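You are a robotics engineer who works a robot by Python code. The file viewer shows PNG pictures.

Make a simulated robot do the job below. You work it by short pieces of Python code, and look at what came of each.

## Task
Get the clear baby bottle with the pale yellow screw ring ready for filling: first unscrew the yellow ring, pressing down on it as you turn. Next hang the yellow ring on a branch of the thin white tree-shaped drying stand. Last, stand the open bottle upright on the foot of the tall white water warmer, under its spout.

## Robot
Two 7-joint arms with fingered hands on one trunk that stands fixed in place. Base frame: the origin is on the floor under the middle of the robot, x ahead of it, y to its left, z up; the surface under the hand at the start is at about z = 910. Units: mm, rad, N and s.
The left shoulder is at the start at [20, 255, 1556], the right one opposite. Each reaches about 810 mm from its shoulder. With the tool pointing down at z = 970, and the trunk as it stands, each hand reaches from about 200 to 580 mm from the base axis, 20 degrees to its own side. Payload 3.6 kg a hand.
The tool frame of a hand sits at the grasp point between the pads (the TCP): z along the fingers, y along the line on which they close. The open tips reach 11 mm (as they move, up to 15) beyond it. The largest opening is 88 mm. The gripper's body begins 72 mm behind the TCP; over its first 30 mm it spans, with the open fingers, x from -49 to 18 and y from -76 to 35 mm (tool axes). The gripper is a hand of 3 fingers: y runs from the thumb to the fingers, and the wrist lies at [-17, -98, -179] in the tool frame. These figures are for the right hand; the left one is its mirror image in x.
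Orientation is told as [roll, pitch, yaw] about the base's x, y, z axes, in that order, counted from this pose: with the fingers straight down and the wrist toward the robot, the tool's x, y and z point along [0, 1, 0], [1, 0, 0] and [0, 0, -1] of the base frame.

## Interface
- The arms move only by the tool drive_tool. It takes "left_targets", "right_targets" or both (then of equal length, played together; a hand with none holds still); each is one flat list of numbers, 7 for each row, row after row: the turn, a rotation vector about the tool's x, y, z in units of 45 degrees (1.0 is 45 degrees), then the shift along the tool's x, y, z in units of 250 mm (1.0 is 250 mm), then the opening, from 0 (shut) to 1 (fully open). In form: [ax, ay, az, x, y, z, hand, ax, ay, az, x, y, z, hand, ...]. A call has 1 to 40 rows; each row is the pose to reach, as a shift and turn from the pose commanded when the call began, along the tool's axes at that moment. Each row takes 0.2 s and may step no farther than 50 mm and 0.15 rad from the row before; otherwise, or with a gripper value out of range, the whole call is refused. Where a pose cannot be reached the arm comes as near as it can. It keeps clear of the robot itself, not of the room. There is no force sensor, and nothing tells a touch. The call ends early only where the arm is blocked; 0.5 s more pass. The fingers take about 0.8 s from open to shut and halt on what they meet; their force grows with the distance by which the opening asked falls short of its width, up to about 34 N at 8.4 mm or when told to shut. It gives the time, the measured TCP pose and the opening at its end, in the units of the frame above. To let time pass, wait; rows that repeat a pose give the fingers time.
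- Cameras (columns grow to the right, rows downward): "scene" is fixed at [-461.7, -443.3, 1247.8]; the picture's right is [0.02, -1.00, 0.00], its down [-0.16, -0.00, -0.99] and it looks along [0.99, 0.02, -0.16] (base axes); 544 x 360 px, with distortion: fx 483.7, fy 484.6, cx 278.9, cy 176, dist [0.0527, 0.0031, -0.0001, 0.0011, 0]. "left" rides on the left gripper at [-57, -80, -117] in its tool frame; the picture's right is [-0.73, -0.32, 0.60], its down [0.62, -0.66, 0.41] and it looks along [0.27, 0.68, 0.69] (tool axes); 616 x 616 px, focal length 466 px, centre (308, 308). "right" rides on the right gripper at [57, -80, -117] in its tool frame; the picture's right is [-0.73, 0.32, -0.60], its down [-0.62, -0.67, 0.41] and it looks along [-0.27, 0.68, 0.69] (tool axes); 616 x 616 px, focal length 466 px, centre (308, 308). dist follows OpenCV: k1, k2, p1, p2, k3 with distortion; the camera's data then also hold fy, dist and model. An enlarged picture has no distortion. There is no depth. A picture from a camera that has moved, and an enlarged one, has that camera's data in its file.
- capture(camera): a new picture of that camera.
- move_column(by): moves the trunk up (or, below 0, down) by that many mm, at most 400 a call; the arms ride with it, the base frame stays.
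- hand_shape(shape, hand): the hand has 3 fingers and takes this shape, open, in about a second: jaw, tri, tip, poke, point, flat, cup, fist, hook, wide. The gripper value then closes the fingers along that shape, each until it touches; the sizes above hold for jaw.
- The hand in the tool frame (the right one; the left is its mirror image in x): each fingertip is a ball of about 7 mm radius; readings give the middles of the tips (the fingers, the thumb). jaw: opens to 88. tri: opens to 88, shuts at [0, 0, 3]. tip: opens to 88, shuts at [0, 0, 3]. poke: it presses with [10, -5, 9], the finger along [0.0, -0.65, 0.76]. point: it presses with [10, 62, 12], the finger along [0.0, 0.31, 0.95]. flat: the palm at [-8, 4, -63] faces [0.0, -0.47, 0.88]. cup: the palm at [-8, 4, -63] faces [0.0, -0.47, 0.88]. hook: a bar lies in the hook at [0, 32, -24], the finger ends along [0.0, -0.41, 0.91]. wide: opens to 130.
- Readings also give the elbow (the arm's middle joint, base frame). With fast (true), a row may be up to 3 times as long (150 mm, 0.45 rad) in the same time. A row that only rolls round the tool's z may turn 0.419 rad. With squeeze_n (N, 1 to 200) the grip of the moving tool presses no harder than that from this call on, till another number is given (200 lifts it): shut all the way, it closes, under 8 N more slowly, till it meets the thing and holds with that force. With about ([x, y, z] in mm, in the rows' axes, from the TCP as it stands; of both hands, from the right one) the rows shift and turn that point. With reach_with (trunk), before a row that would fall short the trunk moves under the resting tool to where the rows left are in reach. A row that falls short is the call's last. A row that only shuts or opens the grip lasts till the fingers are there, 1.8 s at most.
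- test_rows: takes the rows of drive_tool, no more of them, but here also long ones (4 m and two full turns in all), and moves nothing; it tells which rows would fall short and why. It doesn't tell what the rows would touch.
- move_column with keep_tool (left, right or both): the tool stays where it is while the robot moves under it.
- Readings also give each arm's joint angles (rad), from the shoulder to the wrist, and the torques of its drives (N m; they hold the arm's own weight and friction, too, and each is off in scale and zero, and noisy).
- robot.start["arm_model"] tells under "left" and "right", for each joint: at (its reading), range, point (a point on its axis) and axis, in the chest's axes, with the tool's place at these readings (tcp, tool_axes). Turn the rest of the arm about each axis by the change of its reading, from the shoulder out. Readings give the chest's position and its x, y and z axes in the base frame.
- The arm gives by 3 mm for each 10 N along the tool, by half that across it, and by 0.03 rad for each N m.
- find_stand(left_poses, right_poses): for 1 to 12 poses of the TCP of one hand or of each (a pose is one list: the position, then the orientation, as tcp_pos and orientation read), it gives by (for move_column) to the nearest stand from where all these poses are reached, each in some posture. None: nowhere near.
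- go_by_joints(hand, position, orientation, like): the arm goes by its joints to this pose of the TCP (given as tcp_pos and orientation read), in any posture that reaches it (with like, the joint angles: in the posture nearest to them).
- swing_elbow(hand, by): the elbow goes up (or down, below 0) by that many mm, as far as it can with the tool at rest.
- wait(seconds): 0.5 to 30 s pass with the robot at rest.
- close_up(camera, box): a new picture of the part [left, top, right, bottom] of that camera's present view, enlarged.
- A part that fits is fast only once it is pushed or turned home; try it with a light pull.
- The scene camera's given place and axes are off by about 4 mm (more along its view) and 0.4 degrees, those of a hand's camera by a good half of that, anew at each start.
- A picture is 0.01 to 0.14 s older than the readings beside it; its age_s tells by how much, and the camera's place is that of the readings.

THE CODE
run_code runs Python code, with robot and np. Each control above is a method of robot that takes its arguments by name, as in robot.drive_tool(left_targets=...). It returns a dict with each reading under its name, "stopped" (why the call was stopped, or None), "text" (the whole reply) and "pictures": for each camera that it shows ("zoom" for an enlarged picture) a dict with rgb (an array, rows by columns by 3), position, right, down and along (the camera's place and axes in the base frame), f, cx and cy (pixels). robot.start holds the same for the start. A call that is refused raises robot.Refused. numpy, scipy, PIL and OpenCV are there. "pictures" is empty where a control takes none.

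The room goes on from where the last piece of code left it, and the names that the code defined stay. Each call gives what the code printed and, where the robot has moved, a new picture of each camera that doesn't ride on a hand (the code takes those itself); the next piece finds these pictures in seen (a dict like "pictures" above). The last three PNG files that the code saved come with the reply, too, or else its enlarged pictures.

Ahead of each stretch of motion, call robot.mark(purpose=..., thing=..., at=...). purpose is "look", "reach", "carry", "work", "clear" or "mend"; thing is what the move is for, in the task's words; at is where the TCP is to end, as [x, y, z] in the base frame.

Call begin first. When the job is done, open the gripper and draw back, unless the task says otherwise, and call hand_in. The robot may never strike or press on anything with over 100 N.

Request:
begin()

```text
The code runs in /workdir/runs/start0.
t: 0.0
left_tcp_pos: [475.0, -43.2, 1291.0]
left_orientation: [0.003, 0.001, 0.003]
left_opening: 87.6
left_shape: jaw
left_fingertips: [[-10.2, 50.7, 2.3], [9.9, 51.0, 3.4], [0.1, -51.5, 0.8]]
left_joint angles: [1.318, 0.106, -1.546, 1.6, 0.674, -1.525, 1.504]
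left_joint torques: [12.54, -0.72, 5.33, 1.93, -0.43, 0.11, 0.05]
left_elbow: [324.3, 257.4, 1478.4]
right_tcp_pos: [251.4, -386.2, 1233.8]
right_orientation: [0.005, 0.003, 0.002]
right_opening: 87.7
right_shape: jaw
right_fingertips: [[9.7, 51.4, 2.4], [-10.3, 50.7, 2.7], [-0.1, -51.0, 1.2]]
right_joint angles: [-0.677, 0.501, 0.548, 2.512, 0.684, -1.288, 0.124]
right_joint torques: [-0.9, 6.57, 3.31, 5.75, 0.02, 0.31, 0.03]
right_elbow: [-127.1, -419.3, 1334.8]
trunk travel left (down, up): [-698.0, 60.0]
chest position: [2.3, -0.8, 1556.7]
chest axes: [[1.0, 0.0, -0.0026], [0.0, 1.0, 0.001], [0.0026, -0.001, 1.0]]
at 0 s; pictures: scene
```

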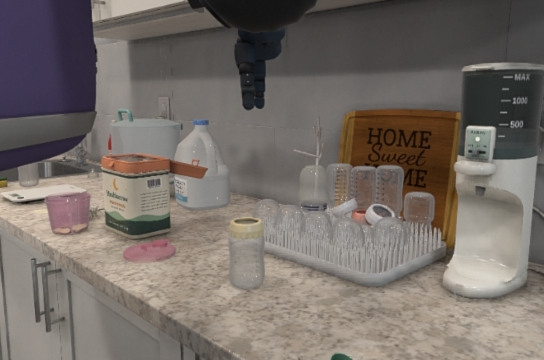

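```python
import json
from PIL import Image
def show(p,name,scale=1):
    im=Image.fromarray(p['rgb'])
    if scale!=1: im=im.resize((int(im.width*scale),int(im.height*scale)),Image.LANCZOS)
    im.save(name)
for k,v in robot.start.items():
    if k not in('pictures','text'): print(k,v)
p=robot.start['pictures']['scene']
print({k:v for k,v in p.items() if k!='rgb'})
r=robot.capture(camera='left');PL0=r['pictures']['left']; show(PL0,'l0.png')
r=robot.capture(camera='right');PR0=r['pictures']['right']; show(PR0,'r0.png')
show(p,'s0.png',2.5)
print({k:v for k,v in PL0.items() if k!='rgb'})
print({k:v for k,v in PR0.items() if k!='rgb'})
```

```text
stopped None
t 0.0
left_tcp_pos [475.0, -43.2, 1291.0]
left_orientation [0.003, 0.001, 0.003]
left_opening 87.6
left_shape jaw
left_fingertips [[-10.2, 50.7, 2.3], [9.9, 51.0, 3.4], [0.1, -51.5, 0.8]]
left_joint angles [1.318, 0.106, -1.546, 1.6, 0.674, -1.525, 1.504]
left_joint torques [12.54, -0.72, 5.33, 1.93, -0.43, 0.11, 0.05]
left_elbow [324.3, 257.4, 1478.4]
right_tcp_pos [251.4, -386.2, 1233.8]
right_orientation [0.005, 0.003, 0.002]
right_opening 87.7
right_shape jaw
right_fingertips [[9.7, 51.4, 2.4], [-10.3, 50.7, 2.7], [-0.1, -51.0, 1.2]]
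right_joint angles [-0.677, 0.501, 0.548, 2.512, 0.684, -1.288, 0.124]
right_joint torques [-0.9, 6.57, 3.31, 5.75, 0.02, 0.31, 0.03]
right_elbow [-127.1, -419.3, 1334.8]
trunk travel left (down, up) [-698.0, 60.0]
chest position [2.3, -0.8, 1556.7]
chest axes [[1.0, 0.0, -0.0026], [0.0, 1.0, 0.001], [0.0026, -0.001, 1.0]]
arm_model {'left': {'at': [1.3179, 0.10647, -1.54619, 1.59959, 0.67387, -1.52629, 1.50395], 'range': [[-1.15192, 2.96706], [-0.40143, 2.56563], [-2.56563, 2.56563], [0.03491, 2.51327], [-2.86234, 2.86234], [-2.00713, 2.00713], [-3.00197, 3.00197]], 'point': [[17.5, 188.2, 0.6], [17.5, 256.2, 0.6], [107.6, 266.1, -22.6], [321.1, 260.3, -76.7], [356.8, 170.7, -83.4], [372.6, -24.5, -82.3], [405.9, -24.5, -126.1]], 'axis': [[0.0, -1.0, 0.001], [0.2487, 0.001, 0.9686], [-0.9631, -0.1059, 0.2474], [-0.2461, -0.0255, -0.9689], [-0.0811, 0.9967, -0.0056], [-0.795, -0.0681, -0.6028], [-0.6042, 0.0, 0.7968]], 'slides': [False, False, False, False, False, False, False], 'tcp': [471.0, -41.3, -260.9], 'tool_axes': [[-0.001, 1.0, -0.0008], [1.0, 0.001, 0.003], [0.003, -0.0008, -1.0]]}, 'right': {'at': [-0.67789, 0.50108, 0.54734, 2.51205, 0.6833, -1.28788, 0.12427], 'range': [[-1.15192, 2.96706], [-0.40143, 2.56563], [-2.56563, 2.56563], [0.03491, 2.51327], [-2.86234, 2.86234], [-2.00713, 2.00713], [-3.00197, 3.00197]], 'point': [[17.5, -185.0, 1.0], [17.5, -253.0, 1.1], [-33.9, -298.0, -62.9], [-129.8, -416.4, -222.1], [-34.3, -424.4, -209.3], [147.4, -400.9, -140.2], [180.6, -400.8, -184.0]], 'axis': [[0.0, -1.0, 0.001], [-0.78, 0.0007, 0.6258], [-0.5489, -0.4811, -0.6836], [-0.1492, -0.7483, 0.6464], [0.9279, 0.1199, 0.353], [0.1, -0.9922, 0.0742], [0.6039, 0.0013, -0.7971]], 'slides': [False, False, False, False, False, False, False], 'tcp': [245.7, -383.9, -318.8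], 'tool_axes': [[-0.0012, 1.0, 0.0007], [1.0, 0.0012, 0.0026], [0.0026, 0.0007, -1.0]]}}
{'position': array([-461.7, -443.3, 1247.8]), 'right': array([ 0.0153, -0.9999,  0.    ]), 'down': array([-0.1613, -0.0025, -0.9869]), 'along': array([ 0.9868,  0.0151, -0.1614]), 'f': 483.7, 'cx': 278.9, 'cy': 176.0, 'fy': 484.6, 'dist': array([ 0.0527,  0.0031, -0.0001,  0.0011,  0.    ]), 'model': 'radial', 'age_s': 0.043}
{'position': array([ 395.4, -100.3, 1407.3]), 'right': array([-0.3178, -0.7353, -0.5986]), 'down': array([-0.6664,  0.6224, -0.4105]), 'along': array([ 0.6744,  0.2684, -0.6879]), 'f': 466.4, 'cx': 308.0, 'cy': 308.0, 'age_s': 0.016}
{'position': array([ 169.9, -330.1, 1351.7]), 'right': array([ 0.3197, -0.7374,  0.595 ]), 'down': array([-0.6662, -0.6215, -0.4121]), 'along': array([ 0.6737, -0.2647, -0.6899]), 'f': 466.4, 'cx': 308.0, 'cy': 308.0, 'age_s': 0.019}
at 0 s; pictures: l0.png, r0.png, s0.png
```

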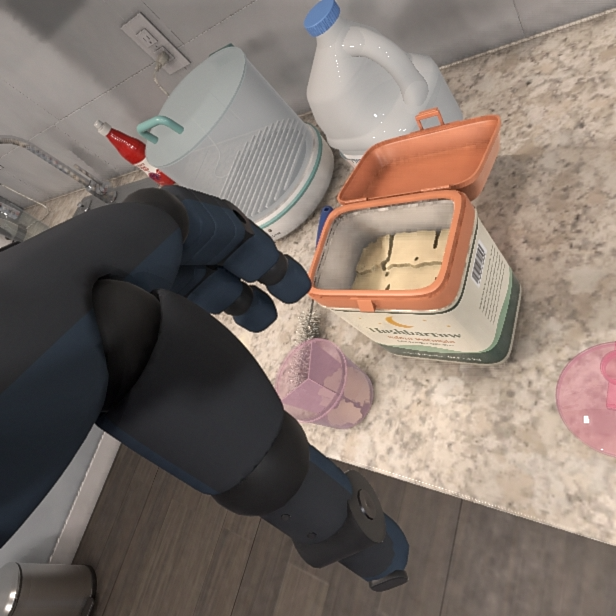

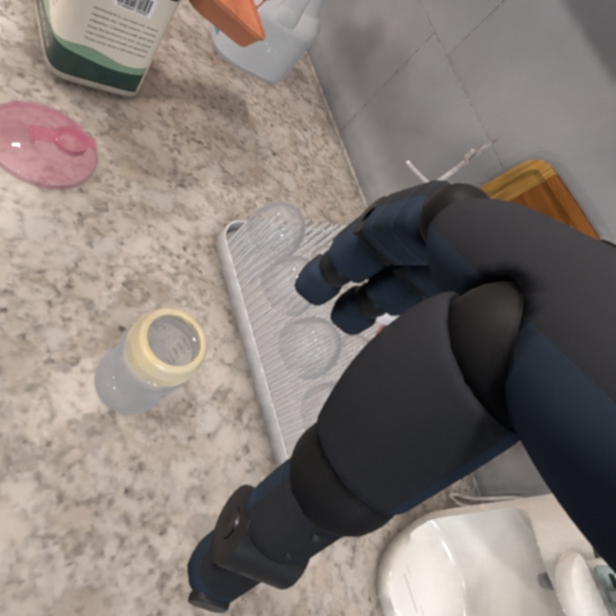

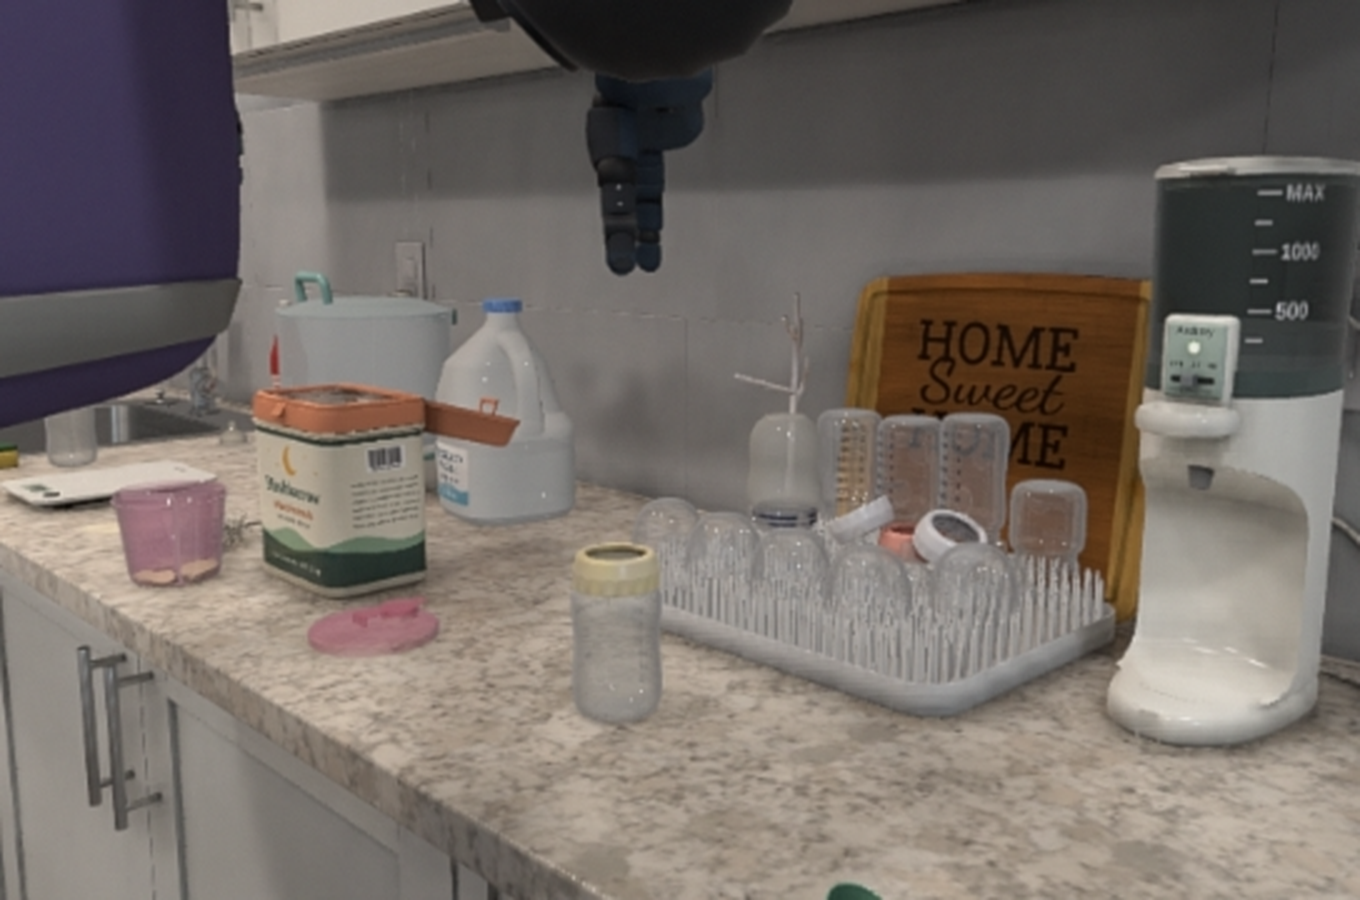

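```python
def zoom(cam,box,name):
    r=robot.close_up(camera=cam,box=box); p=r['pictures']['zoom']; show(p,name); return p
Z1=zoom('scene',[200,205,295,300],'z1.png')
Z2=zoom('scene',[270,105,370,225],'z2.png')
Z3=zoom('scene',[420,140,544,310],'z3.png')
for z in (Z1,Z2,Z3): print(z['rgb'].shape,{k:v for k,v in z.items() if k!='rgb'})
```

```text
(358, 544, 3) {'position': array([-461.7, -443.3, 1247.8]), 'right': array([ 0.0153, -0.9999,  0.    ]), 'down': array([-0.1613, -0.0025, -0.9869]), 'along': array([ 0.9868,  0.0151, -0.1614]), 'f': 1836.2, 'cx': 390.9, 'cy': -109.9, 'age_s': 0.043}
(358, 544, 3) {'position': array([-461.7, -443.3, 1247.8]), 'right': array([ 0.0153, -0.9999,  0.    ]), 'down': array([-0.1613, -0.0025, -0.9869]), 'along': array([ 0.9868,  0.0151, -0.1614]), 'f': 1448.7, 'cx': 149.1, 'cy': 211.9, 'age_s': 0.043}
(358, 544, 3) {'position': array([-461.7, -443.3, 1247.8]), 'right': array([ 0.0153, -0.9999,  0.    ]), 'down': array([-0.1613, -0.0025, -0.9869]), 'along': array([ 0.9868,  0.0151, -0.1614]), 'f': 1030.1, 'cx': -47.9, 'cy': 76.0, 'age_s': 0.043}
at 0 s; pictures: z1.png, z2.png, z3.png
```

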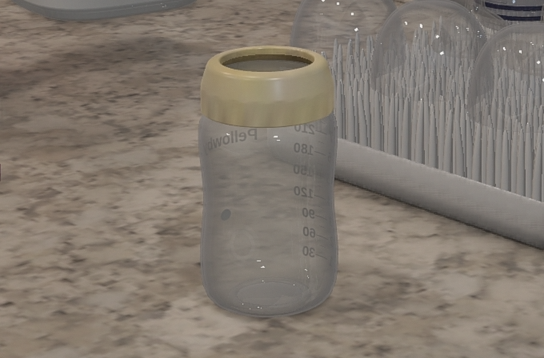

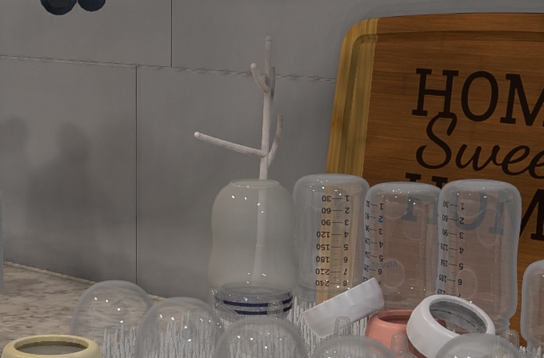

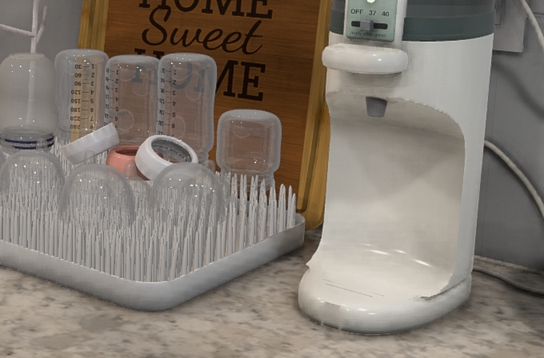

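```python
R1=zoom('right',[80,290,220,430],'z1.png')
R2=zoom('right',[390,110,520,240],'z2.png')
Z2b=zoom('scene',[285,110,345,170],'z3.png')
for z in (R1,R2,Z2b): print(z['rgb'].shape,{k:v for k,v in z.items() if k!='rgb'})
```

```text
(616, 616, 3) {'position': array([ 169.9, -330.1, 1351.7]), 'right': array([ 0.3197, -0.7374,  0.595 ]), 'down': array([-0.6662, -0.6215, -0.4121]), 'along': array([ 0.6737, -0.2647, -0.6899]), 'f': 2052.3, 'cx': 1003.2, 'cy': 79.2, 'age_s': 0.019}
(616, 616, 3) {'position': array([ 169.9, -330.1, 1351.7]), 'right': array([ 0.3197, -0.7374,  0.595 ]), 'down': array([-0.6662, -0.6215, -0.4121]), 'along': array([ 0.6737, -0.2647, -0.6899]), 'f': 2210.2, 'cx': -388.6, 'cy': 938.2, 'age_s': 0.019}
(358, 544, 3) {'position': array([-461.7, -443.3, 1247.8]), 'right': array([ 0.0153, -0.9999,  0.    ]), 'down': array([-0.1613, -0.0025, -0.9869]), 'along': array([ 0.9868,  0.0151, -0.1614]), 'f': 2897.4, 'cx': 56.0, 'cy': 394.1, 'age_s': 0.043}
at 0 s; pictures: z1.png, z2.png, z3.png
```

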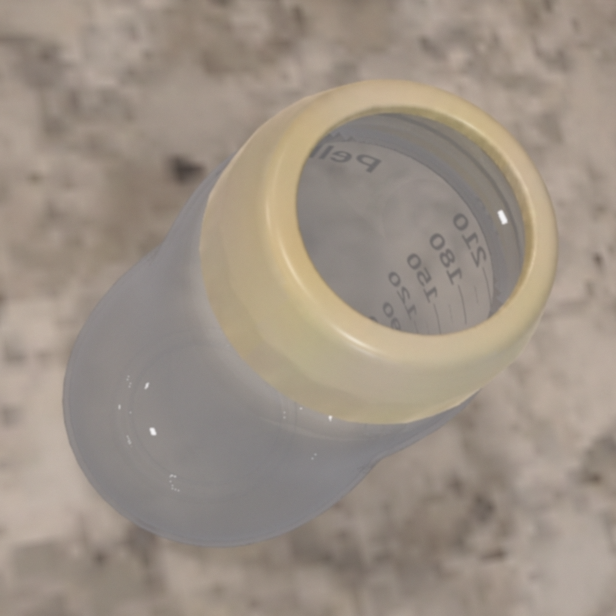

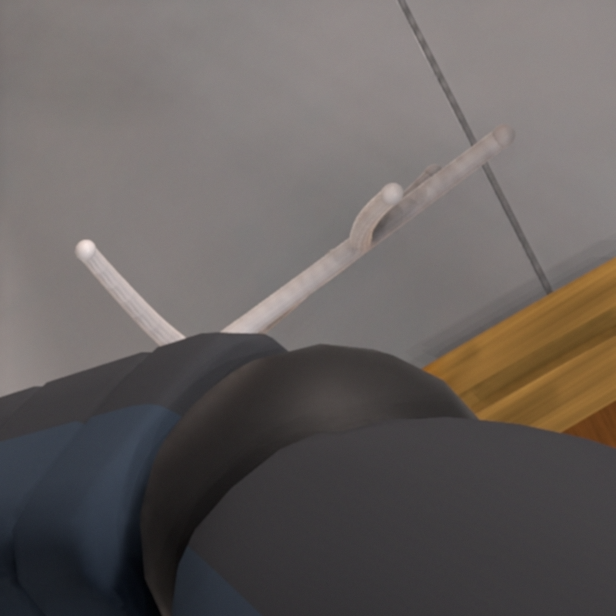

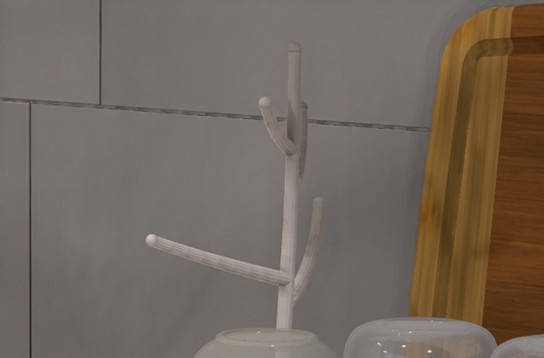

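```python
import cv2
from scipy.spatial.transform import Rotation as Rot
from scipy.optimize import least_squares
np.set_printoptions(precision=2,suppress=True,linewidth=170)
def ray(p,u,v):
    if 'dist' in p:
        K=np.array([[p['f'],0,p['cx']],[0,p.get('fy',p['f']),p['cy']],[0,0,1]])
        x,y=cv2.undistortPoints(np.array([[[u,v]]],float),K,np.array(p['dist']))[0,0]
    else:
        x=(u-p['cx'])/p['f'];y=(v-p['cy'])/p['f']
    d=x*np.array(p['right'])+y*np.array(p['down'])+np.array(p['along'])
    return np.array(p['position'],float),d/np.linalg.norm(d)
def proj(p,X):
    X=np.atleast_2d(X)-np.array(p['position'])
    z=X@p['along'];x=X@p['right']/z;y=X@p['down']/z
    if 'dist' in p:
        k1,k2,p1,p2,k3=p['dist'];r2=x*x+y*y;s=1+k1*r2+k2*r2*r2+k3*r2**3
        x,y=x*s+2*p1*x*y+p2*(r2+2*x*x),y*s+p1*(r2+2*y*y)+2*p2*x*y
    return np.c_[p['f']*x+p['cx'],p.get('fy',p['f'])*y+p['cy']]
def tri(*obs):
    A=np.zeros((3,3));b=np.zeros(3);rs=[ray(*o) for o in obs]
    for o,d in rs:
        M=np.eye(3)-np.outer(d,d);A+=M;b+=M@o
    X=np.linalg.solve(A,b)
    return X,np.array([np.linalg.norm(np.cross(X-o,d)) for o,d in rs])
def onz(p,u,v,z):
    o,d=ray(p,u,v);return o+d*(z-o[2])/d[2]
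print('ring top',tri((Z1,266,62),(R1,411,221)))
print('bottom',onz(Z1,269,293,910), onz(R1,215,420,910))
print('tree top',tri((Z2b,294,47),(R2,503,136)))
print('upper front tip',tri((Z2b,265,103),(R2,392,193)))
print('upper back tip',tri((Z2b,303,106),(R2,432,172)))
print('long tip',tri((Z2b,152,241),(R2,86,250)))
print('upper fork',tri((Z2b,291,150),(R2,362,243)))
S0=robot.start['pictures']['scene']
print('warmer base',[onz(Z3,u,v,910) for u,v in [(298,305),(330,328),(375,335),(430,326),(470,303)]])
print('rack',[onz(S0,u/2.5,v/2.5,910) for u,v in [(660,628),(930,716),(1115,640)]])
print('counter edge',[onz(S0,u/2.5,v/2.5,910) for u,v in [(0,545),(300,715),(600,880)]])
print('pink lid',onz(S0,373/2.5,632/2.5,912),'formula',[onz(S0,u/2.5,v/2.5,910) for u,v in [(265,568),(335,598),(425,582)]])
```

```text
ring top (array([ 363.85, -368.56, 1031.02]), array([4.31, 4.31]))
bottom [ 387.74 -370.96  910.  ] [ 366.97 -368.01  910.  ]
tree top (array([ 741.81, -518.73, 1191.73]), array([6.22, 6.22]))
upper front tip (array([ 719.04, -505.77, 1170.61]), array([5.86, 5.86]))
upper back tip (array([ 768.73, -524.04, 1165.56]), array([6.8, 6.8]))
long tip (array([ 686.26, -459.38, 1118.9 ]), array([5.42, 5.42]))
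upper fork (array([ 739.07, -517.85, 1150.06]), array([5.84, 5.84]))
warmer base [array([ 386.43, -728.25,  910.  ]), array([ 337.41, -738.75,  910.  ]), array([ 323.97, -769.96,  910.  ]), array([ 342.75, -821.95,  910.  ]), array([ 393.27, -878.54,  910.  ])]
rack [array([ 571.3, -394.4,  910. ]), array([ 374.36, -598.43,  910.  ]), array([ 548.23, -786.04,  910.  ])]
counter edge [array([864.77, 357.88, 910.  ]), array([ 370.57, -143.38,  910.  ]), array([ 143.84, -381.79,  910.  ])]
pink lid [ 551.96 -144.97  912.  ] formula [array([767.62,  28.45, 910.  ]), array([660.03, -78.11, 910.  ]), array([ 715.58, -151.15,  910.  ])]
at 0 s; pictures: none, as the robot has not moved
```

```python
R0=np.array([[0,1,0],[1,0,0],[0,0,-1]],float).T
def o2R(o): return Rot.from_euler('xyz',o).as_matrix()@R0
def R2o(R): return Rot.from_matrix(R@R0.T).as_euler('xyz')
def Rz(a): return Rot.from_euler('z',a,degrees=True).as_matrix()
def side(hand,az,tilt,roll=0):
    # tool z horizontal at azimuth az, tilted down by tilt; camera side up
    a,t=np.radians([az,tilt])
    z=np.array([np.cos(a)*np.cos(t),np.sin(a)*np.cos(t),-np.sin(t)])
    left=np.array([-np.sin(a),np.cos(a),0])
    y=left if hand=='left' else -left
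    x=np.cross(y,z)
    return np.c_[x,y,z]@Rz(roll)
def down(yaw): return Rz(yaw)@R0
def P(p,R): return [float(v) for v in list(p)+list(R2o(R))]
B=np.array([365,-368,0.])
for az in(-70,-85,-100,-115):
  for tilt in (0,15,30):
    r=robot.find_stand(left_poses=[P([365,-368,970],side('left',az,tilt))])
    print(az,tilt,r['text'][:200])
for yaw in range(-180,180,30):
    r=robot.find_stand(right_poses=[P([365,-368,1020],down(yaw))])
    print(yaw,r['text'][:200])
print(r)
```

```text
-70 0 by: None
-70 15 by: None
-70 30 by: None
-85 0 by: None
-85 15 by: None
-85 30 by: None
-100 0 by: -500.0
-100 15 by: -500.0
-100 30 by: None
-115 0 by: -600.0
-115 15 by: -600.0
-115 30 by: -600.0
-180 by: -200.0
-150 by: -200.0
-120 by: -100.0
-90 by: 0.0
-60 by: 0.0
-30 by: 0.0
0 by: 0.0
30 by: 0.0
60 by: -100.0
90 by: -200.0
120 by: -200.0
150 by: -200.0
{'stopped': None, 'text': 'by: -200.0', 'by': -200.0, 'pictures': {}}
at 0 s; pictures: scene
```

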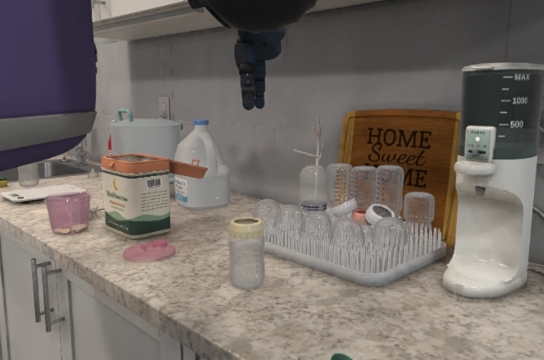

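```python
AM=robot.start['arm_model']
def rodr(ax,a):
    K=np.array([[0,-ax[2],ax[1]],[ax[2],0,-ax[0]],[-ax[1],ax[0],0]])
    return np.eye(3)+np.sin(a)*K+(1-np.cos(a))*K@K
MD={}
for h in('left','right'):
    m=AM[h];ax=np.array(m['axis']);ax/=np.linalg.norm(ax,axis=1)[:,None]
    U,_,Vt=np.linalg.svd(np.array(m['tool_axes']).T)
    MD[h]=dict(at=np.array(m['at']),rng=np.array(m['range']),pt=np.array(m['point']),ax=ax,tcp=np.array(m['tcp']),R=U@Vt)
def fk(h,q,full=False):
    m=MD[h];R=np.eye(3);t=np.zeros(3);pts=[];axs=[]
    for i in range(7):
        pts.append(R@m['pt'][i]+t);axs.append(R@m['ax'][i])
        Ri=rodr(m['ax'][i],q[i]-m['at'][i]);ti=m['pt'][i]-Ri@m['pt'][i]
        t=R@ti+t;R=R@Ri
    if full: return R@m['tcp']+t,R@m['R'],np.array(pts),np.array(axs)
    return R@m['tcp']+t,R@m['R']
for h in MD:
    p,R,pts,axs=fk(h,np.zeros(7),True);print(h,p,'\n',R,'\n',pts,'\n',axs)
def ik(h,p,R,q0,chest,margin=0.03,it=60,w0=0.0):
    cp,cR=chest;p=cR.T@(np.array(p)-cp);R=cR.T@R
    lo,hi=MD[h]['rng'][:,0]+margin,MD[h]['rng'][:,1]-margin
    q=np.clip(np.array(q0,float),lo,hi)
    for k in range(it):
        pp,RR,pts,axs=fk(h,q,True)
        e=np.r_[(p-pp)/300,Rot.from_matrix(R@RR.T).as_rotvec()]
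        if np.linalg.norm(e)<1e-4:break
        J=np.r_[np.cross(axs,pp-pts).T/300,axs.T]
        free=np.ones(7,bool)
        for _ in range(3):
            Jf=J*free;dq=Jf.T@np.linalg.solve(Jf@Jf.T+1e-3*np.eye(6),e)
            bad=((q<=lo+1e-9)&(dq<0))|((q>=hi-1e-9)&(dq>0))
            if not bad.any():break
            free&=~bad
        dq*=min(1,0.4/np.abs(dq).max()) if np.abs(dq).max()>0 else 0
        q=np.clip(q+dq,lo,hi)
    return q,np.linalg.norm(e[:3])*300,np.linalg.norm(e[3:])
def chest_of(r): return np.array(r['chest position']),np.array(r['chest axes']).T
CH0=chest_of(robot.start)
for h in MD:
    p,R=fk(h,robot.start[h+'_joint angles']);print(CH0[0]+CH0[1]@p,robot.start[h+'_tcp_pos'])
for xy in [(365,-368),(380,-320),(400,-280),(420,-240),(430,-200)]:
  out=[]
  for az in(-60,-75,-90,-105,-120):
    for tilt in (10,25):
      out.append(robot.find_stand(left_poses=[P([*xy,970],side('left',az,tilt))])['by'])
  print(xy,out)
```

```text
left [ -10.87  238.51 -801.21] 
 [[-0.   0.8 -0.6]
 [ 1.  -0.  -0. ]
 [-0.  -0.6 -0.8]] 
 [[  17.5   188.2     0.6 ]
 [  17.57  256.2     0.55]
 [  17.66  256.09  -93.02]
 [  47.1   255.82 -311.36]
 [  18.03  255.72 -403.57]
 [  18.39  255.43 -599.41]
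 [  18.49  255.44 -654.43]] 
 [[ 0. -1.  0.]
 [ 1.  0.  0.]
 [-0.  0.  1.]
 [ 0. -1.  0.]
 [-0.  0.  1.]
 [ 0. -1.  0.]
 [-0.  0.  1.]]
right [ -10.67 -237.   -800.73] 
 [[ 0.   0.8 -0.6]
 [ 1.  -0.  -0. ]
 [-0.  -0.6 -0.8]] 
 [[  17.5  -185.      1.  ]
 [  17.48 -253.      1.09]
 [  17.63 -253.06  -92.52]
 [  47.18 -253.28 -310.89]
 [  18.15 -253.38 -403.12]
 [  18.47 -253.56 -598.93]
 [  18.58 -253.59 -653.89]] 
 [[ 0. -1.  0.]
 [-1.  0. -0.]
 [ 0. -0. -1.]
 [ 0. -1.  0.]
 [ 0. -0. -1.]
 [ 0. -1.  0.]
 [ 0. -0. -1.]]
[ 472.39  -42.44 1294.72] [475.0, -43.2, 1291.0]
[ 247.45 -384.47 1237.17] [251.4, -386.2, 1233.8]
(365, -368) [None, None, None, None, None, None, -500.0, -400.0, -600.0, -600.0]
(380, -320) [None, None, None, None, -400.0, -400.0, -500.0, -400.0, -500.0, -500.0]
(400, -280) [None, None, -400.0, -400.0, -400.0, -400.0, -400.0, -400.0, -500.0, -500.0]
(420, -240) [-400.0, -400.0, -400.0, -300.0, -400.0, -300.0, -400.0, -400.0, -500.0, -400.0]
(430, -200) [-400.0, -300.0, -300.0, -300.0, -300.0, -300.0, -400.0, -300.0, -400.0, -400.0]
at 0 s; pictures: scene
```

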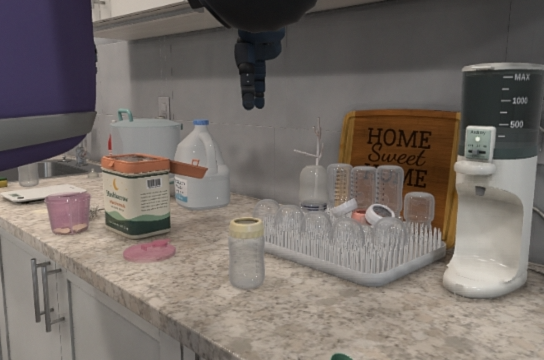

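```python
rng=np.random.default_rng(0)
def ik_multi(h,p,R,chest,n=8,margin=0.03):
    best=None
    for k in range(n):
        lo,hi=MD[h]['rng'].T
        q0=lo+(hi-lo)*rng.random(7) if k else np.array([0.8,0.2,-0.8 if h=='left' else 0.8,1.0,0,0,0])
        q,ep,er=ik(h,p,R,q0,chest,margin)
        if best is None or ep+300*er<best[1]+300*best[2]: best=(q,ep,er)
        if ep<0.5 and er<0.003:break
    return best
def lift(by): return (CH0[0]+np.array([0,0,by]),np.eye(3))
for xy in [(365,-368),(400,-280),(420,-240)]:
  for az in(-75,-90,-105,-120):
    print(xy,az,[round(ik_multi('left',[*xy,970],side('left',az,10),lift(by),4)[1]) for by in(-200,-300,-400,-500,-600)])
for z in (1500,1400,1300,1200,1100,1000,900):
    print(z,[robot.find_stand(right_poses=[P([x,-255,z],side('right',30,0))])['by'] for x in (760,780,800,820,840,880,920,960)])
```

```text
(365, -368) -75 [68, 44, 39, 54, 42]
(365, -368) -90 [102, 26, 37, 42, 17]
(365, -368) -105 [56, 21, 2, 0, 0]
(365, -368) -120 [64, 31, 10, 0, 0]
(400, -280) -75 [6, 0, 0, 0, 0]
(400, -280) -90 [0, 0, 0, 0, 0]
(400, -280) -105 [4, 0, 0, 0, 0]
(400, -280) -120 [23, 0, 0, 0, 0]
(420, -240) -75 [0, 0, 0, 0, 0]
(420, -240) -90 [0, 0, 0, 0, 0]
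(420, -240) -105 [0, 0, 0, 0, 0]
(420, -240) -120 [15, 0, 0, 0, 0]
1500 [-100.0, -100.0, None, None, None, None, None, None]
1400 [-200.0, -200.0, -200.0, None, None, None, None, None]
1300 [-400.0, -400.0, -400.0, -400.0, None, None, None, None]
1200 [-400.0, -500.0, -500.0, -600.0, -600.0, None, None, None]
1100 [-500.0, -500.0, -600.0, -600.0, -600.0, -600.0, None, None]
1000 [-500.0, -500.0, -600.0, -600.0, -600.0, -600.0, -600.0, None]
900 [-500.0, -600.0, -600.0, -600.0, -600.0, -600.0, -600.0, None]
at 0 s; pictures: scene
```

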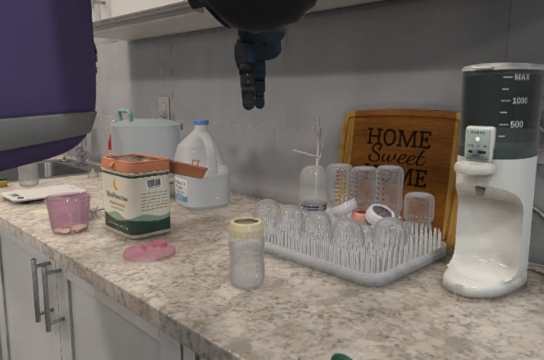

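```python
CMD={h:(np.array(robot.start[h+'_tcp_pos']),o2R(robot.start[h+'_orientation'])) for h in('left','right')}
def row(h,p,R,g,base=None):
    p0,Rb=base or CMD[h]
    return list(Rot.from_matrix(Rb.T@R).as_rotvec()/(np.pi/4))+list(Rb.T@(np.array(p)-p0)/250)+[g]
r=robot.test_rows(right_targets=[float(v) for v in row('right',[365,-368,1080],down(-30),1)])
print(r)
def swivel_set(h,p,R,chest,n=40):
    sols=[]
    for k in range(n):
        lo,hi=MD[h]['rng'].T
        q,ep,er=ik(h,p,R,lo+(hi-lo)*rng.random(7),chest,0.05,40)
        if ep<0.5 and er<0.003:
            pts=fk(h,q,True)[2];sols.append(np.r_[q,chest[0]+chest[1]@pts[3]])
    return np.array(sols)
for by in(-200,-300):
  print('by',by)
  for yaw in range(-180,180,30):
    s=swivel_set('right',[420,-245,1020],down(yaw),lift(by),25)
    if len(s)==0: print(yaw,'none');continue
    s=s[s[:,5]<0] if (s[:,5]<0).any() else s
    a=s[np.argmin(s[:,9])];b=s[np.argmax(s[:,9])]
    print(yaw,len(s),a,b)
```

```text
{'stopped': None, 'text': 'every row is in reach\nright fingertips at the last pose, as now bent (base frame): [[412.0, -385.0, 1079.0], [402.0, -402.0, 1079.0], [318.0, -342.0, 1081.0]]', 'every row is in reach': '', 'right fingertips at the last pose, as now bent (base frame)': [[412.0, -385.0, 1079.0], [402.0, -402.0, 1079.0], [318.0, -342.0, 1081.0]], 'pictures': {}}
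by -200
-180 1 [   1.71    0.34   -2.46    1.23    2.45   -1.41   -2.67  319.93 -341.86 1377.02] [   1.71    0.34   -2.46    1.23    2.45   -1.41   -2.67  319.93 -341.86 1377.02]
-150 4 [   1.26    0.5    -1.59    1.34    1.56   -1.96   -2.78  294.1  -376.49 1268.83] [   1.75    0.26   -2.49    1.34    2.23   -1.43   -2.95  325.16 -316.88 1389.08]
-120 4 [   1.31    0.51   -1.71    1.53   -1.78    1.95    0.02  296.27 -379.91 1281.19] [   1.57    0.42   -2.1     1.53   -1.51    1.68    0.04  314.52 -359.46 1344.21]
-90 6 [   0.31   -0.34   -0.04    1.76   -1.05   -1.94    1.24  136.56 -149.37 1086.36] [   1.69    0.41   -2.27    1.76    1.41   -1.54    2.93  314.5  -358.93 1375.12]
-60 6 [   0.23    0.04   -0.32    1.97   -0.56   -1.96    1.08  118.63 -258.12 1060.42] [   1.78    0.46   -2.39    1.97    1.09   -1.39    2.69  306.43 -374.58 1396.02]
-30 4 [   0.13    0.15   -0.25    2.11   -0.27   -1.73    0.69   89.88 -293.68 1054.95] [   0.92    0.86   -1.37    2.11    0.43   -1.63    1.74  203.78 -471.06 1226.79]
0 6 [   0.08    0.11   -0.04    2.13    0.07   -1.56    0.09   74.54 -286.02 1050.9 ] [   1.84    0.78   -2.52    2.13    0.45   -0.89    1.94  252.22 -460.19 1397.67]
30 5 [   0.18   -0.12    0.27    2.04    0.29   -1.71   -0.69  105.08 -225.13 1057.59] [   1.22    1.11   -1.7     2.04    0.79   -0.71    0.72  173.28 -520.42 1298.01]
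60 7 [   0.31   -0.03    0.3     1.85    0.55   -1.92   -1.08  141.1  -253.65 1068.83] [   1.85   -0.35    2.51    1.85   -1.19   -1.23   -2.65  313.66 -163.17 1418.03]
90 6 [   0.7     0.84   -0.82    1.63    1.6    -1.29   -1.08  178.23 -473.14 1199.66] [   1.8    -0.31    2.47    1.63   -1.54   -1.36   -2.82  319.61 -174.91 1403.52]
120 4 [   0.72    0.61   -0.66    1.41    1.51   -1.76   -1.56  211.95 -418.51 1172.96] [   1.76    0.61   -2.48    1.41    2.75   -0.97   -2.04  284.81 -418.73 1385.61]
150 9 [   0.88    0.54   -0.87    1.26   -1.63    1.96    1.15  247.53 -394.51 1194.84] [   1.74   -0.33    2.52    1.26    0.95    1.46   -0.08  320.33 -169.12 1384.47]
by -300
-180 2 [   1.43    0.6    -1.54    1.37    1.94   -1.96   -2.3   291.03 -406.66 1222.06] [   1.82    0.5    -2.21    1.37    2.33   -1.64   -2.5   300.51 -381.68 1313.03]
-150 4 [   1.59    0.54   -1.79    1.46    1.87   -1.96   -2.72  302.7  -388.6  1257.49] [   1.93    0.37   -2.36    1.46    2.22   -1.63   -2.89  306.85 -346.48 1342.71]
-120 4 [   1.66    0.53   -1.89    1.65   -1.47    1.94    0.06  303.13 -386.55 1275.23] [   2.06    0.26   -2.5     1.65   -1.07    1.48   -0.08  301.16 -317.48 1380.18]
-90 2 [   1.82    0.53   -2.08    1.88    1.49   -1.77    2.86  296.26 -390.22 1314.04] [   2.05    0.37   -2.39    1.88    1.68   -1.49    2.85  294.12 -348.16 1376.3 ]
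-60 6 [   0.37   -0.34   -0.08    2.09   -0.98   -1.95    0.56  152.96 -149.34  994.03] [   1.47    0.74   -1.65    2.09    0.98   -1.95    2.34  268.43 -442.56 1230.28]
-30 5 [   0.31   -0.31    0.02    2.24   -0.63   -1.86    0.12  139.74 -159.83  983.94] [  -1.      2.52    0.66    2.24    0.98   -1.19    2.24  253.09 -422.09 1382.2 ]
0 8 [   0.33   -0.18    0.13    2.27   -0.14   -1.92   -0.23  147.2  -201.05  976.37] [  -0.82    2.5     0.39    2.27    0.71   -0.74    1.97  226.19 -431.69 1412.64]
30 8 [   0.36    0.13    0.12    2.17    0.49   -1.95   -0.33  155.92 -296.79  978.8 ] [  -0.75    2.52    0.21    2.17    0.38   -0.24    1.81  214.76 -431.55 1426.96]
60 6 [   0.44    0.29    0.07    1.97    0.92   -1.95   -0.63  174.42 -345.14 1000.96] [   2.12    0.98   -2.49    1.97    2.02   -0.44   -0.48  192.3  -502.93 1337.69]
90 5 [   0.66    0.69   -0.4     1.75    1.49   -1.7    -0.91  193.34 -444.25 1079.39] [  -1.1     2.27    0.71    1.75    2.56   -0.76   -1.37  221.94 -480.18 1336.  ]
120 6 [   0.82    0.6    -0.52    1.54    1.58   -1.96   -1.35  231.18 -417.84 1094.63] [  -1.1     2.5     0.59    1.54    2.81   -1.07   -1.96  262.71 -426.67 1354.39]
150 1 [   1.14    0.66   -1.06    1.4     1.83   -1.96   -1.82  264.95 -423.86 1161.93] [   1.14    0.66   -1.06    1.4     1.83   -1.96   -1.82  264.95 -423.86 1161.93]
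at 0 s; pictures: scene
```

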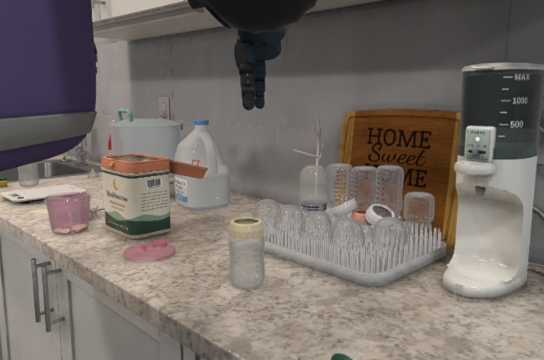

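```python
from scipy.spatial.transform import Slerp
def T(h,poses,g=1):
    rows=[]
    for p,R in poses: rows+=row(h,p,R,g)
    try: return robot.test_rows(**{h+'_targets':[float(v) for v in rows]})['text'].split('\n'+h+' fingertips')[0]
    except robot.Refused as e: return 'REFUSED '+str(e)
for S in [(425,-235),(440,-205)]:
 for by in(-200,-250,-300):
  for az,tilt in[(-70,15),(-85,15),(-85,25),(-100,15)]:
    R=side('left',az,tilt);p=np.array([*S,955-by])
    print(S,by,az,tilt,T('left',[(p-R[:,2]*70,R),(p,R)])[:330].replace('\n',' | '))
```

```text
(425, -235) -200 -70 15 left hand would fall short: row 2 (row 2: the arm would meet the robot's body; short by 44.0 mm and 0.0 rad; the last pose is in reach with the trunk moved by -100.0 mm; with reach_with the robot looks for a place from which the rows are in reach)
(425, -235) -200 -85 15 left hand would fall short: row 2 (row 2: the arm would meet the robot's body; short by 32.0 mm and 0.0 rad; the last pose is in reach with the trunk moved by -100.0 mm; with reach_with the robot looks for a place from which the rows are in reach)
(425, -235) -200 -85 25 every row is in reach
(425, -235) -200 -100 15 every row is in reach
(425, -235) -250 -70 15 left hand would fall short: row 2 (row 2: the arm would meet the robot's body; short by 10.0 mm and 0.0 rad; the last pose is in reach with the trunk moved by -50.0 mm; with reach_with the robot looks for a place from which the rows are in reach)
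(425, -235) -250 -85 15 every row is in reach
(425, -235) -250 -85 25 every row is in reach
(425, -235) -250 -100 15 every row is in reach
(425, -235) -300 -70 15 every row is in reach
(425, -235) -300 -85 15 every row is in reach
(425, -235) -300 -85 25 every row is in reach
(425, -235) -300 -100 15 every row is in reach
(440, -205) -200 -70 15 left hand would fall short: row 2 (row 2: the arm would meet the robot's body; short by 26.0 mm and 0.0 rad; the last pose is in reach with the trunk moved by -50.0 mm; with reach_with the robot looks for a place from which the rows are in reach)
(440, -205) -200 -85 15 left hand would fall short: row 2 (row 2: the arm would meet the robot's body; short by 31.0 mm and 0.0 rad; the last pose is in reach with the trunk moved by -50.0 mm; with reach_with the robot looks for a place from which the rows are in reach)
(440, -205) -200 -85 25 every row is in reach
(440, -205) -200 -100 15 every row is in reach
(440, -205) -250 -70 15 every row is in reach
(440, -205) -250 -85 15 every row is in reach
(440, -205) -250 -85 25 every row is in reach
(440, -205) -250 -100 15 every row is in reach
(440, -205) -300 -70 15 every row is in reach
(440, -205) -300 -85 15 every row is in reach
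(440, -205) -300 -85 25 every row is in reach
(440, -205) -300 -100 15 every row is in reach
at 0 s; pictures: scene
```

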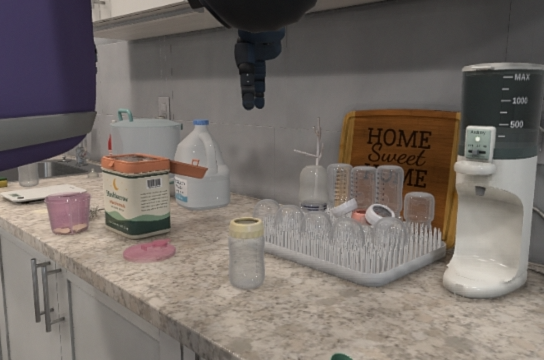

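```python
from scipy.interpolate import PchipInterpolator, CubicSpline
from scipy.spatial.transform import RotationSpline
GR={'left':1.0,'right':1.0}
LAST=dict(robot.start)
def dense(h,wps,n=400,base=None,g0=None):
    p0,Rb=base or CMD[h]
    ps=[np.array(p0,float)];Rs=[Rb];gs=[GR[h] if g0 is None else g0]
    for w in wps:
        ps.append(np.array(w[0],float));Rs.append(w[1]);gs.append(w[2] if len(w)>2 else gs[-1])
    d=[max(np.linalg.norm(ps[i+1]-ps[i]),300*Rot.from_matrix(Rs[i].T@Rs[i+1]).magnitude(),1e-3) for i in range(len(ps)-1)]
    s=np.r_[0,np.cumsum(d)];u=np.linspace(0,s[-1],n)
    pp=PchipInterpolator(s,np.array(ps))(u);gg=np.interp(u,s,gs)
    rr=(RotationSpline(s,Rot.from_matrix(np.array(Rs))) if len(s)>2 else Slerp(s,Rot.from_matrix(np.array(Rs))))(u)
    return pp,rr,gg
def plan(paths,v=38,w=0.125,ramp=2.0,vend=None):
    D={h:dense(h,wp) for h,wp in paths.items()};C={}
    for h,(pp,rr,gg) in D.items():
        c=np.maximum(np.linalg.norm(np.diff(pp,axis=0),axis=1)/v,(rr[:-1].inv()*rr[1:]).magnitude()/w)
        C[h]=np.r_[0,np.cumsum(c+1e-9)]
    L=max(c[-1] for c in C.values());N=max(2,int(np.ceil(L+ramp)))
    t=(np.arange(N)+0.5);sp=np.minimum(1,np.minimum(t/ramp,(N-t)/ramp));f=np.cumsum(sp)/sp.sum()
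    out={}
    for h,(pp,rr,gg) in D.items():
        x=np.interp(f*C[h][-1],C[h],np.arange(len(pp)));sl=Slerp(np.arange(len(pp)),rr)
        out[h]=[(np.array([np.interp(k,np.arange(len(pp)),pp[:,j]) for j in range(3)]),sl(min(k,len(pp)-1)).as_matrix(),float(np.interp(k,np.arange(len(pp)),gg))) for k in x]
    return out
def rows_of(pl): return {h+'_targets':[float(v) for p,R,g in ps for v in row(h,p,R,min(1,max(0,g)))] for h,ps in pl.items()}
def test(pl):
    try: t=robot.test_rows(**rows_of(pl))['text']
    except robot.Refused as e: t='REFUSED '+str(e)
    return ' | '.join(l for l in t.split('\n') if 'fingertips' not in l)
def meas(h,r=None):
    r=r or LAST;return np.array(r[h+'_tcp_pos']),o2R(r[h+'_orientation'])
def report(r,hs=('left','right')):
    print('t',r['t'],'stopped',r['stopped'],'chest',r.get('chest position'))
    for h in hs:
        p,R=meas(h,r)
        print(h,p,'err',p-CMD[h][0],'rot',np.round(np.degrees(Rot.from_matrix(R@CMD[h][1].T).as_rotvec()),2),'open',r[h+'_opening'],'elbow',r[h+'_elbow'],'\n   q',r[h+'_joint angles'],'tau',r[h+'_joint torques'])
def run(pl,quiet=False,**kw):
    global LAST
    r=robot.drive_tool(**rows_of(pl),**kw);LAST=r
    for h,ps in pl.items():
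        CMD[h]=(ps[-1][0].copy(),ps[-1][1].copy());GR[h]=ps[-1][2]
    if r['stopped'] or 'short' in r['text']: print('!!!',r['text'])
    if not quiet: report(r,tuple(pl))
    return r
def cap(cam,name=None):
    p=robot.capture(camera=cam)['pictures'][cam]
    if name: show(p,name)
    return p
Sxy=np.array([425.,-235.]);RL=side('left',-90,20)
Lpre=np.r_[Sxy,955]-RL[:,2]*85
pl=plan({'right':[([335,-374,1185],down(-8)),([365,-368,1105],down(-15))],'left':[(Lpre+[0,0,250],RL)]})
t=test(pl);print(len(pl['left']),t)
if t.startswith('every row'):
    robot.mark(purpose='reach',thing='the baby bottle with the yellow ring',at=[365,-368,1105])
    r=run(pl);print(r['text'])
    PR1=cap('right','r.png');PL1=cap('left','l.png')
```

```text
12 every row is in reach
t 3.7 stopped None chest [2.5, -1.0, 1556.0]
right [ 361.7 -366.4 1107.9] err [-3.3  1.6  2.9] rot [0.04 0.17 0.05] open 87.7 elbow [-26.8, -362.0, 1267.7] 
   q [-0.258, 0.339, 0.103, 1.99, 0.152, -1.127, 0.339] tau [3.19, 5.28, 2.07, 7.63, -0.25, 0.27, 0.08]
left [ 425.4 -155.2 1236.4] err [ 0.4  -0.07  2.33] rot [-0.24 -0.11  0.11] open 87.6 elbow [196.9, 278.0, 1299.6] 
   q [0.562, 0.164, -1.21, 1.539, -0.134, -0.405, 2.1] tau [8.98, -2.98, 3.28, 5.29, -0.1, 0.6, 0.01]
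t: 3.7
left_tcp_pos: [425.4, -155.2, 1236.4]
left_orientation: [-1.226, -0.002, 0.002]
left_opening: 87.6
left_shape: jaw
left_fingertips: [[-10.2, 50.7, 2.3], [9.9, 51.0, 3.4], [0.1, -51.5, 0.8]]
left_joint angles: [0.562, 0.164, -1.21, 1.539, -0.134, -0.405, 2.1]
left_joint torques: [8.98, -2.98, 3.28, 5.29, -0.1, 0.6, 0.01]
left_elbow: [196.9, 278.0, 1299.6]
right_tcp_pos: [361.7, -366.4, 1107.9]
right_orientation: [0.0, 0.003, -0.261]
right_opening: 87.7
right_shape: jaw
right_fingertips: [[9.7, 51.4, 2.4], [-10.3, 50.7, 2.7], [-0.1, -51.0, 1.2]]
right_joint angles: [-0.258, 0.339, 0.103, 1.99, 0.152, -1.127, 0.339]
right_joint torques: [3.19, 5.28, 2.07, 7.63, -0.25, 0.27, 0.08]
right_elbow: [-26.8, -362.0, 1267.7]
left joints allow a turn about the tool's z of: [1.92, -2.967]
right joints allow a turn about the tool's z of: [0.698, -3.84]
trunk travel left (down, up): [-698.0, 60.0]
chest position: [2.5, -1.0, 1556.0]
chest axes: [[1.0, 0.0, -0.0025], [0.0, 1.0, 0.0008], [0.0025, -0.0008, 1.0]]
at 4 s; pictures: scene, r.png, l.png
```

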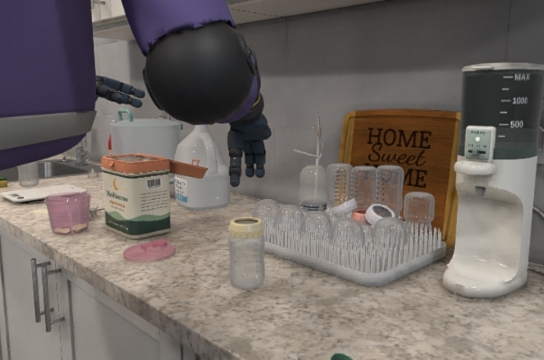

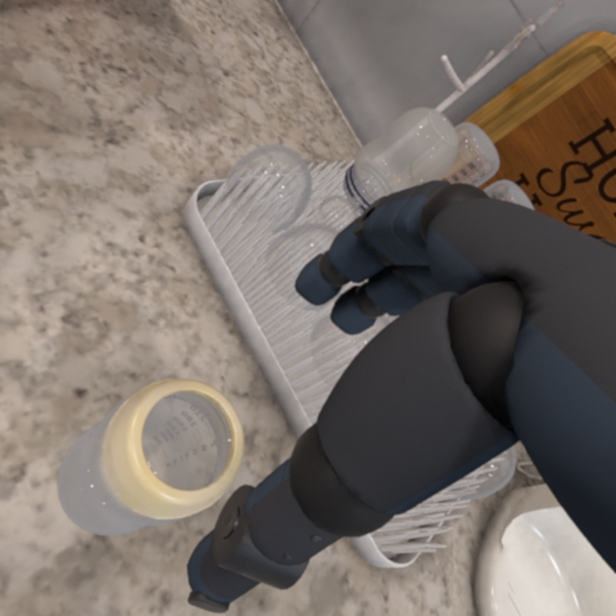

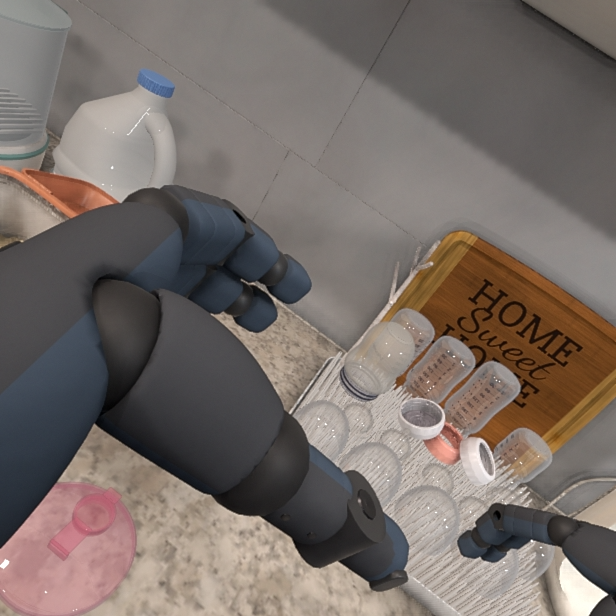

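```python
def sync(*hs):
    for h in hs or ('left','right'): CMD[h]=meas(h)
sync()
RT=zoom('right',[400,0,570,170],'z1.png')
LT=zoom('left',[330,230,490,390],'z2.png')
RB=zoom('right',[50,355,260,565],'z3.png')
```

```text
at 4 s; pictures: z1.png, z2.png, z3.png
```

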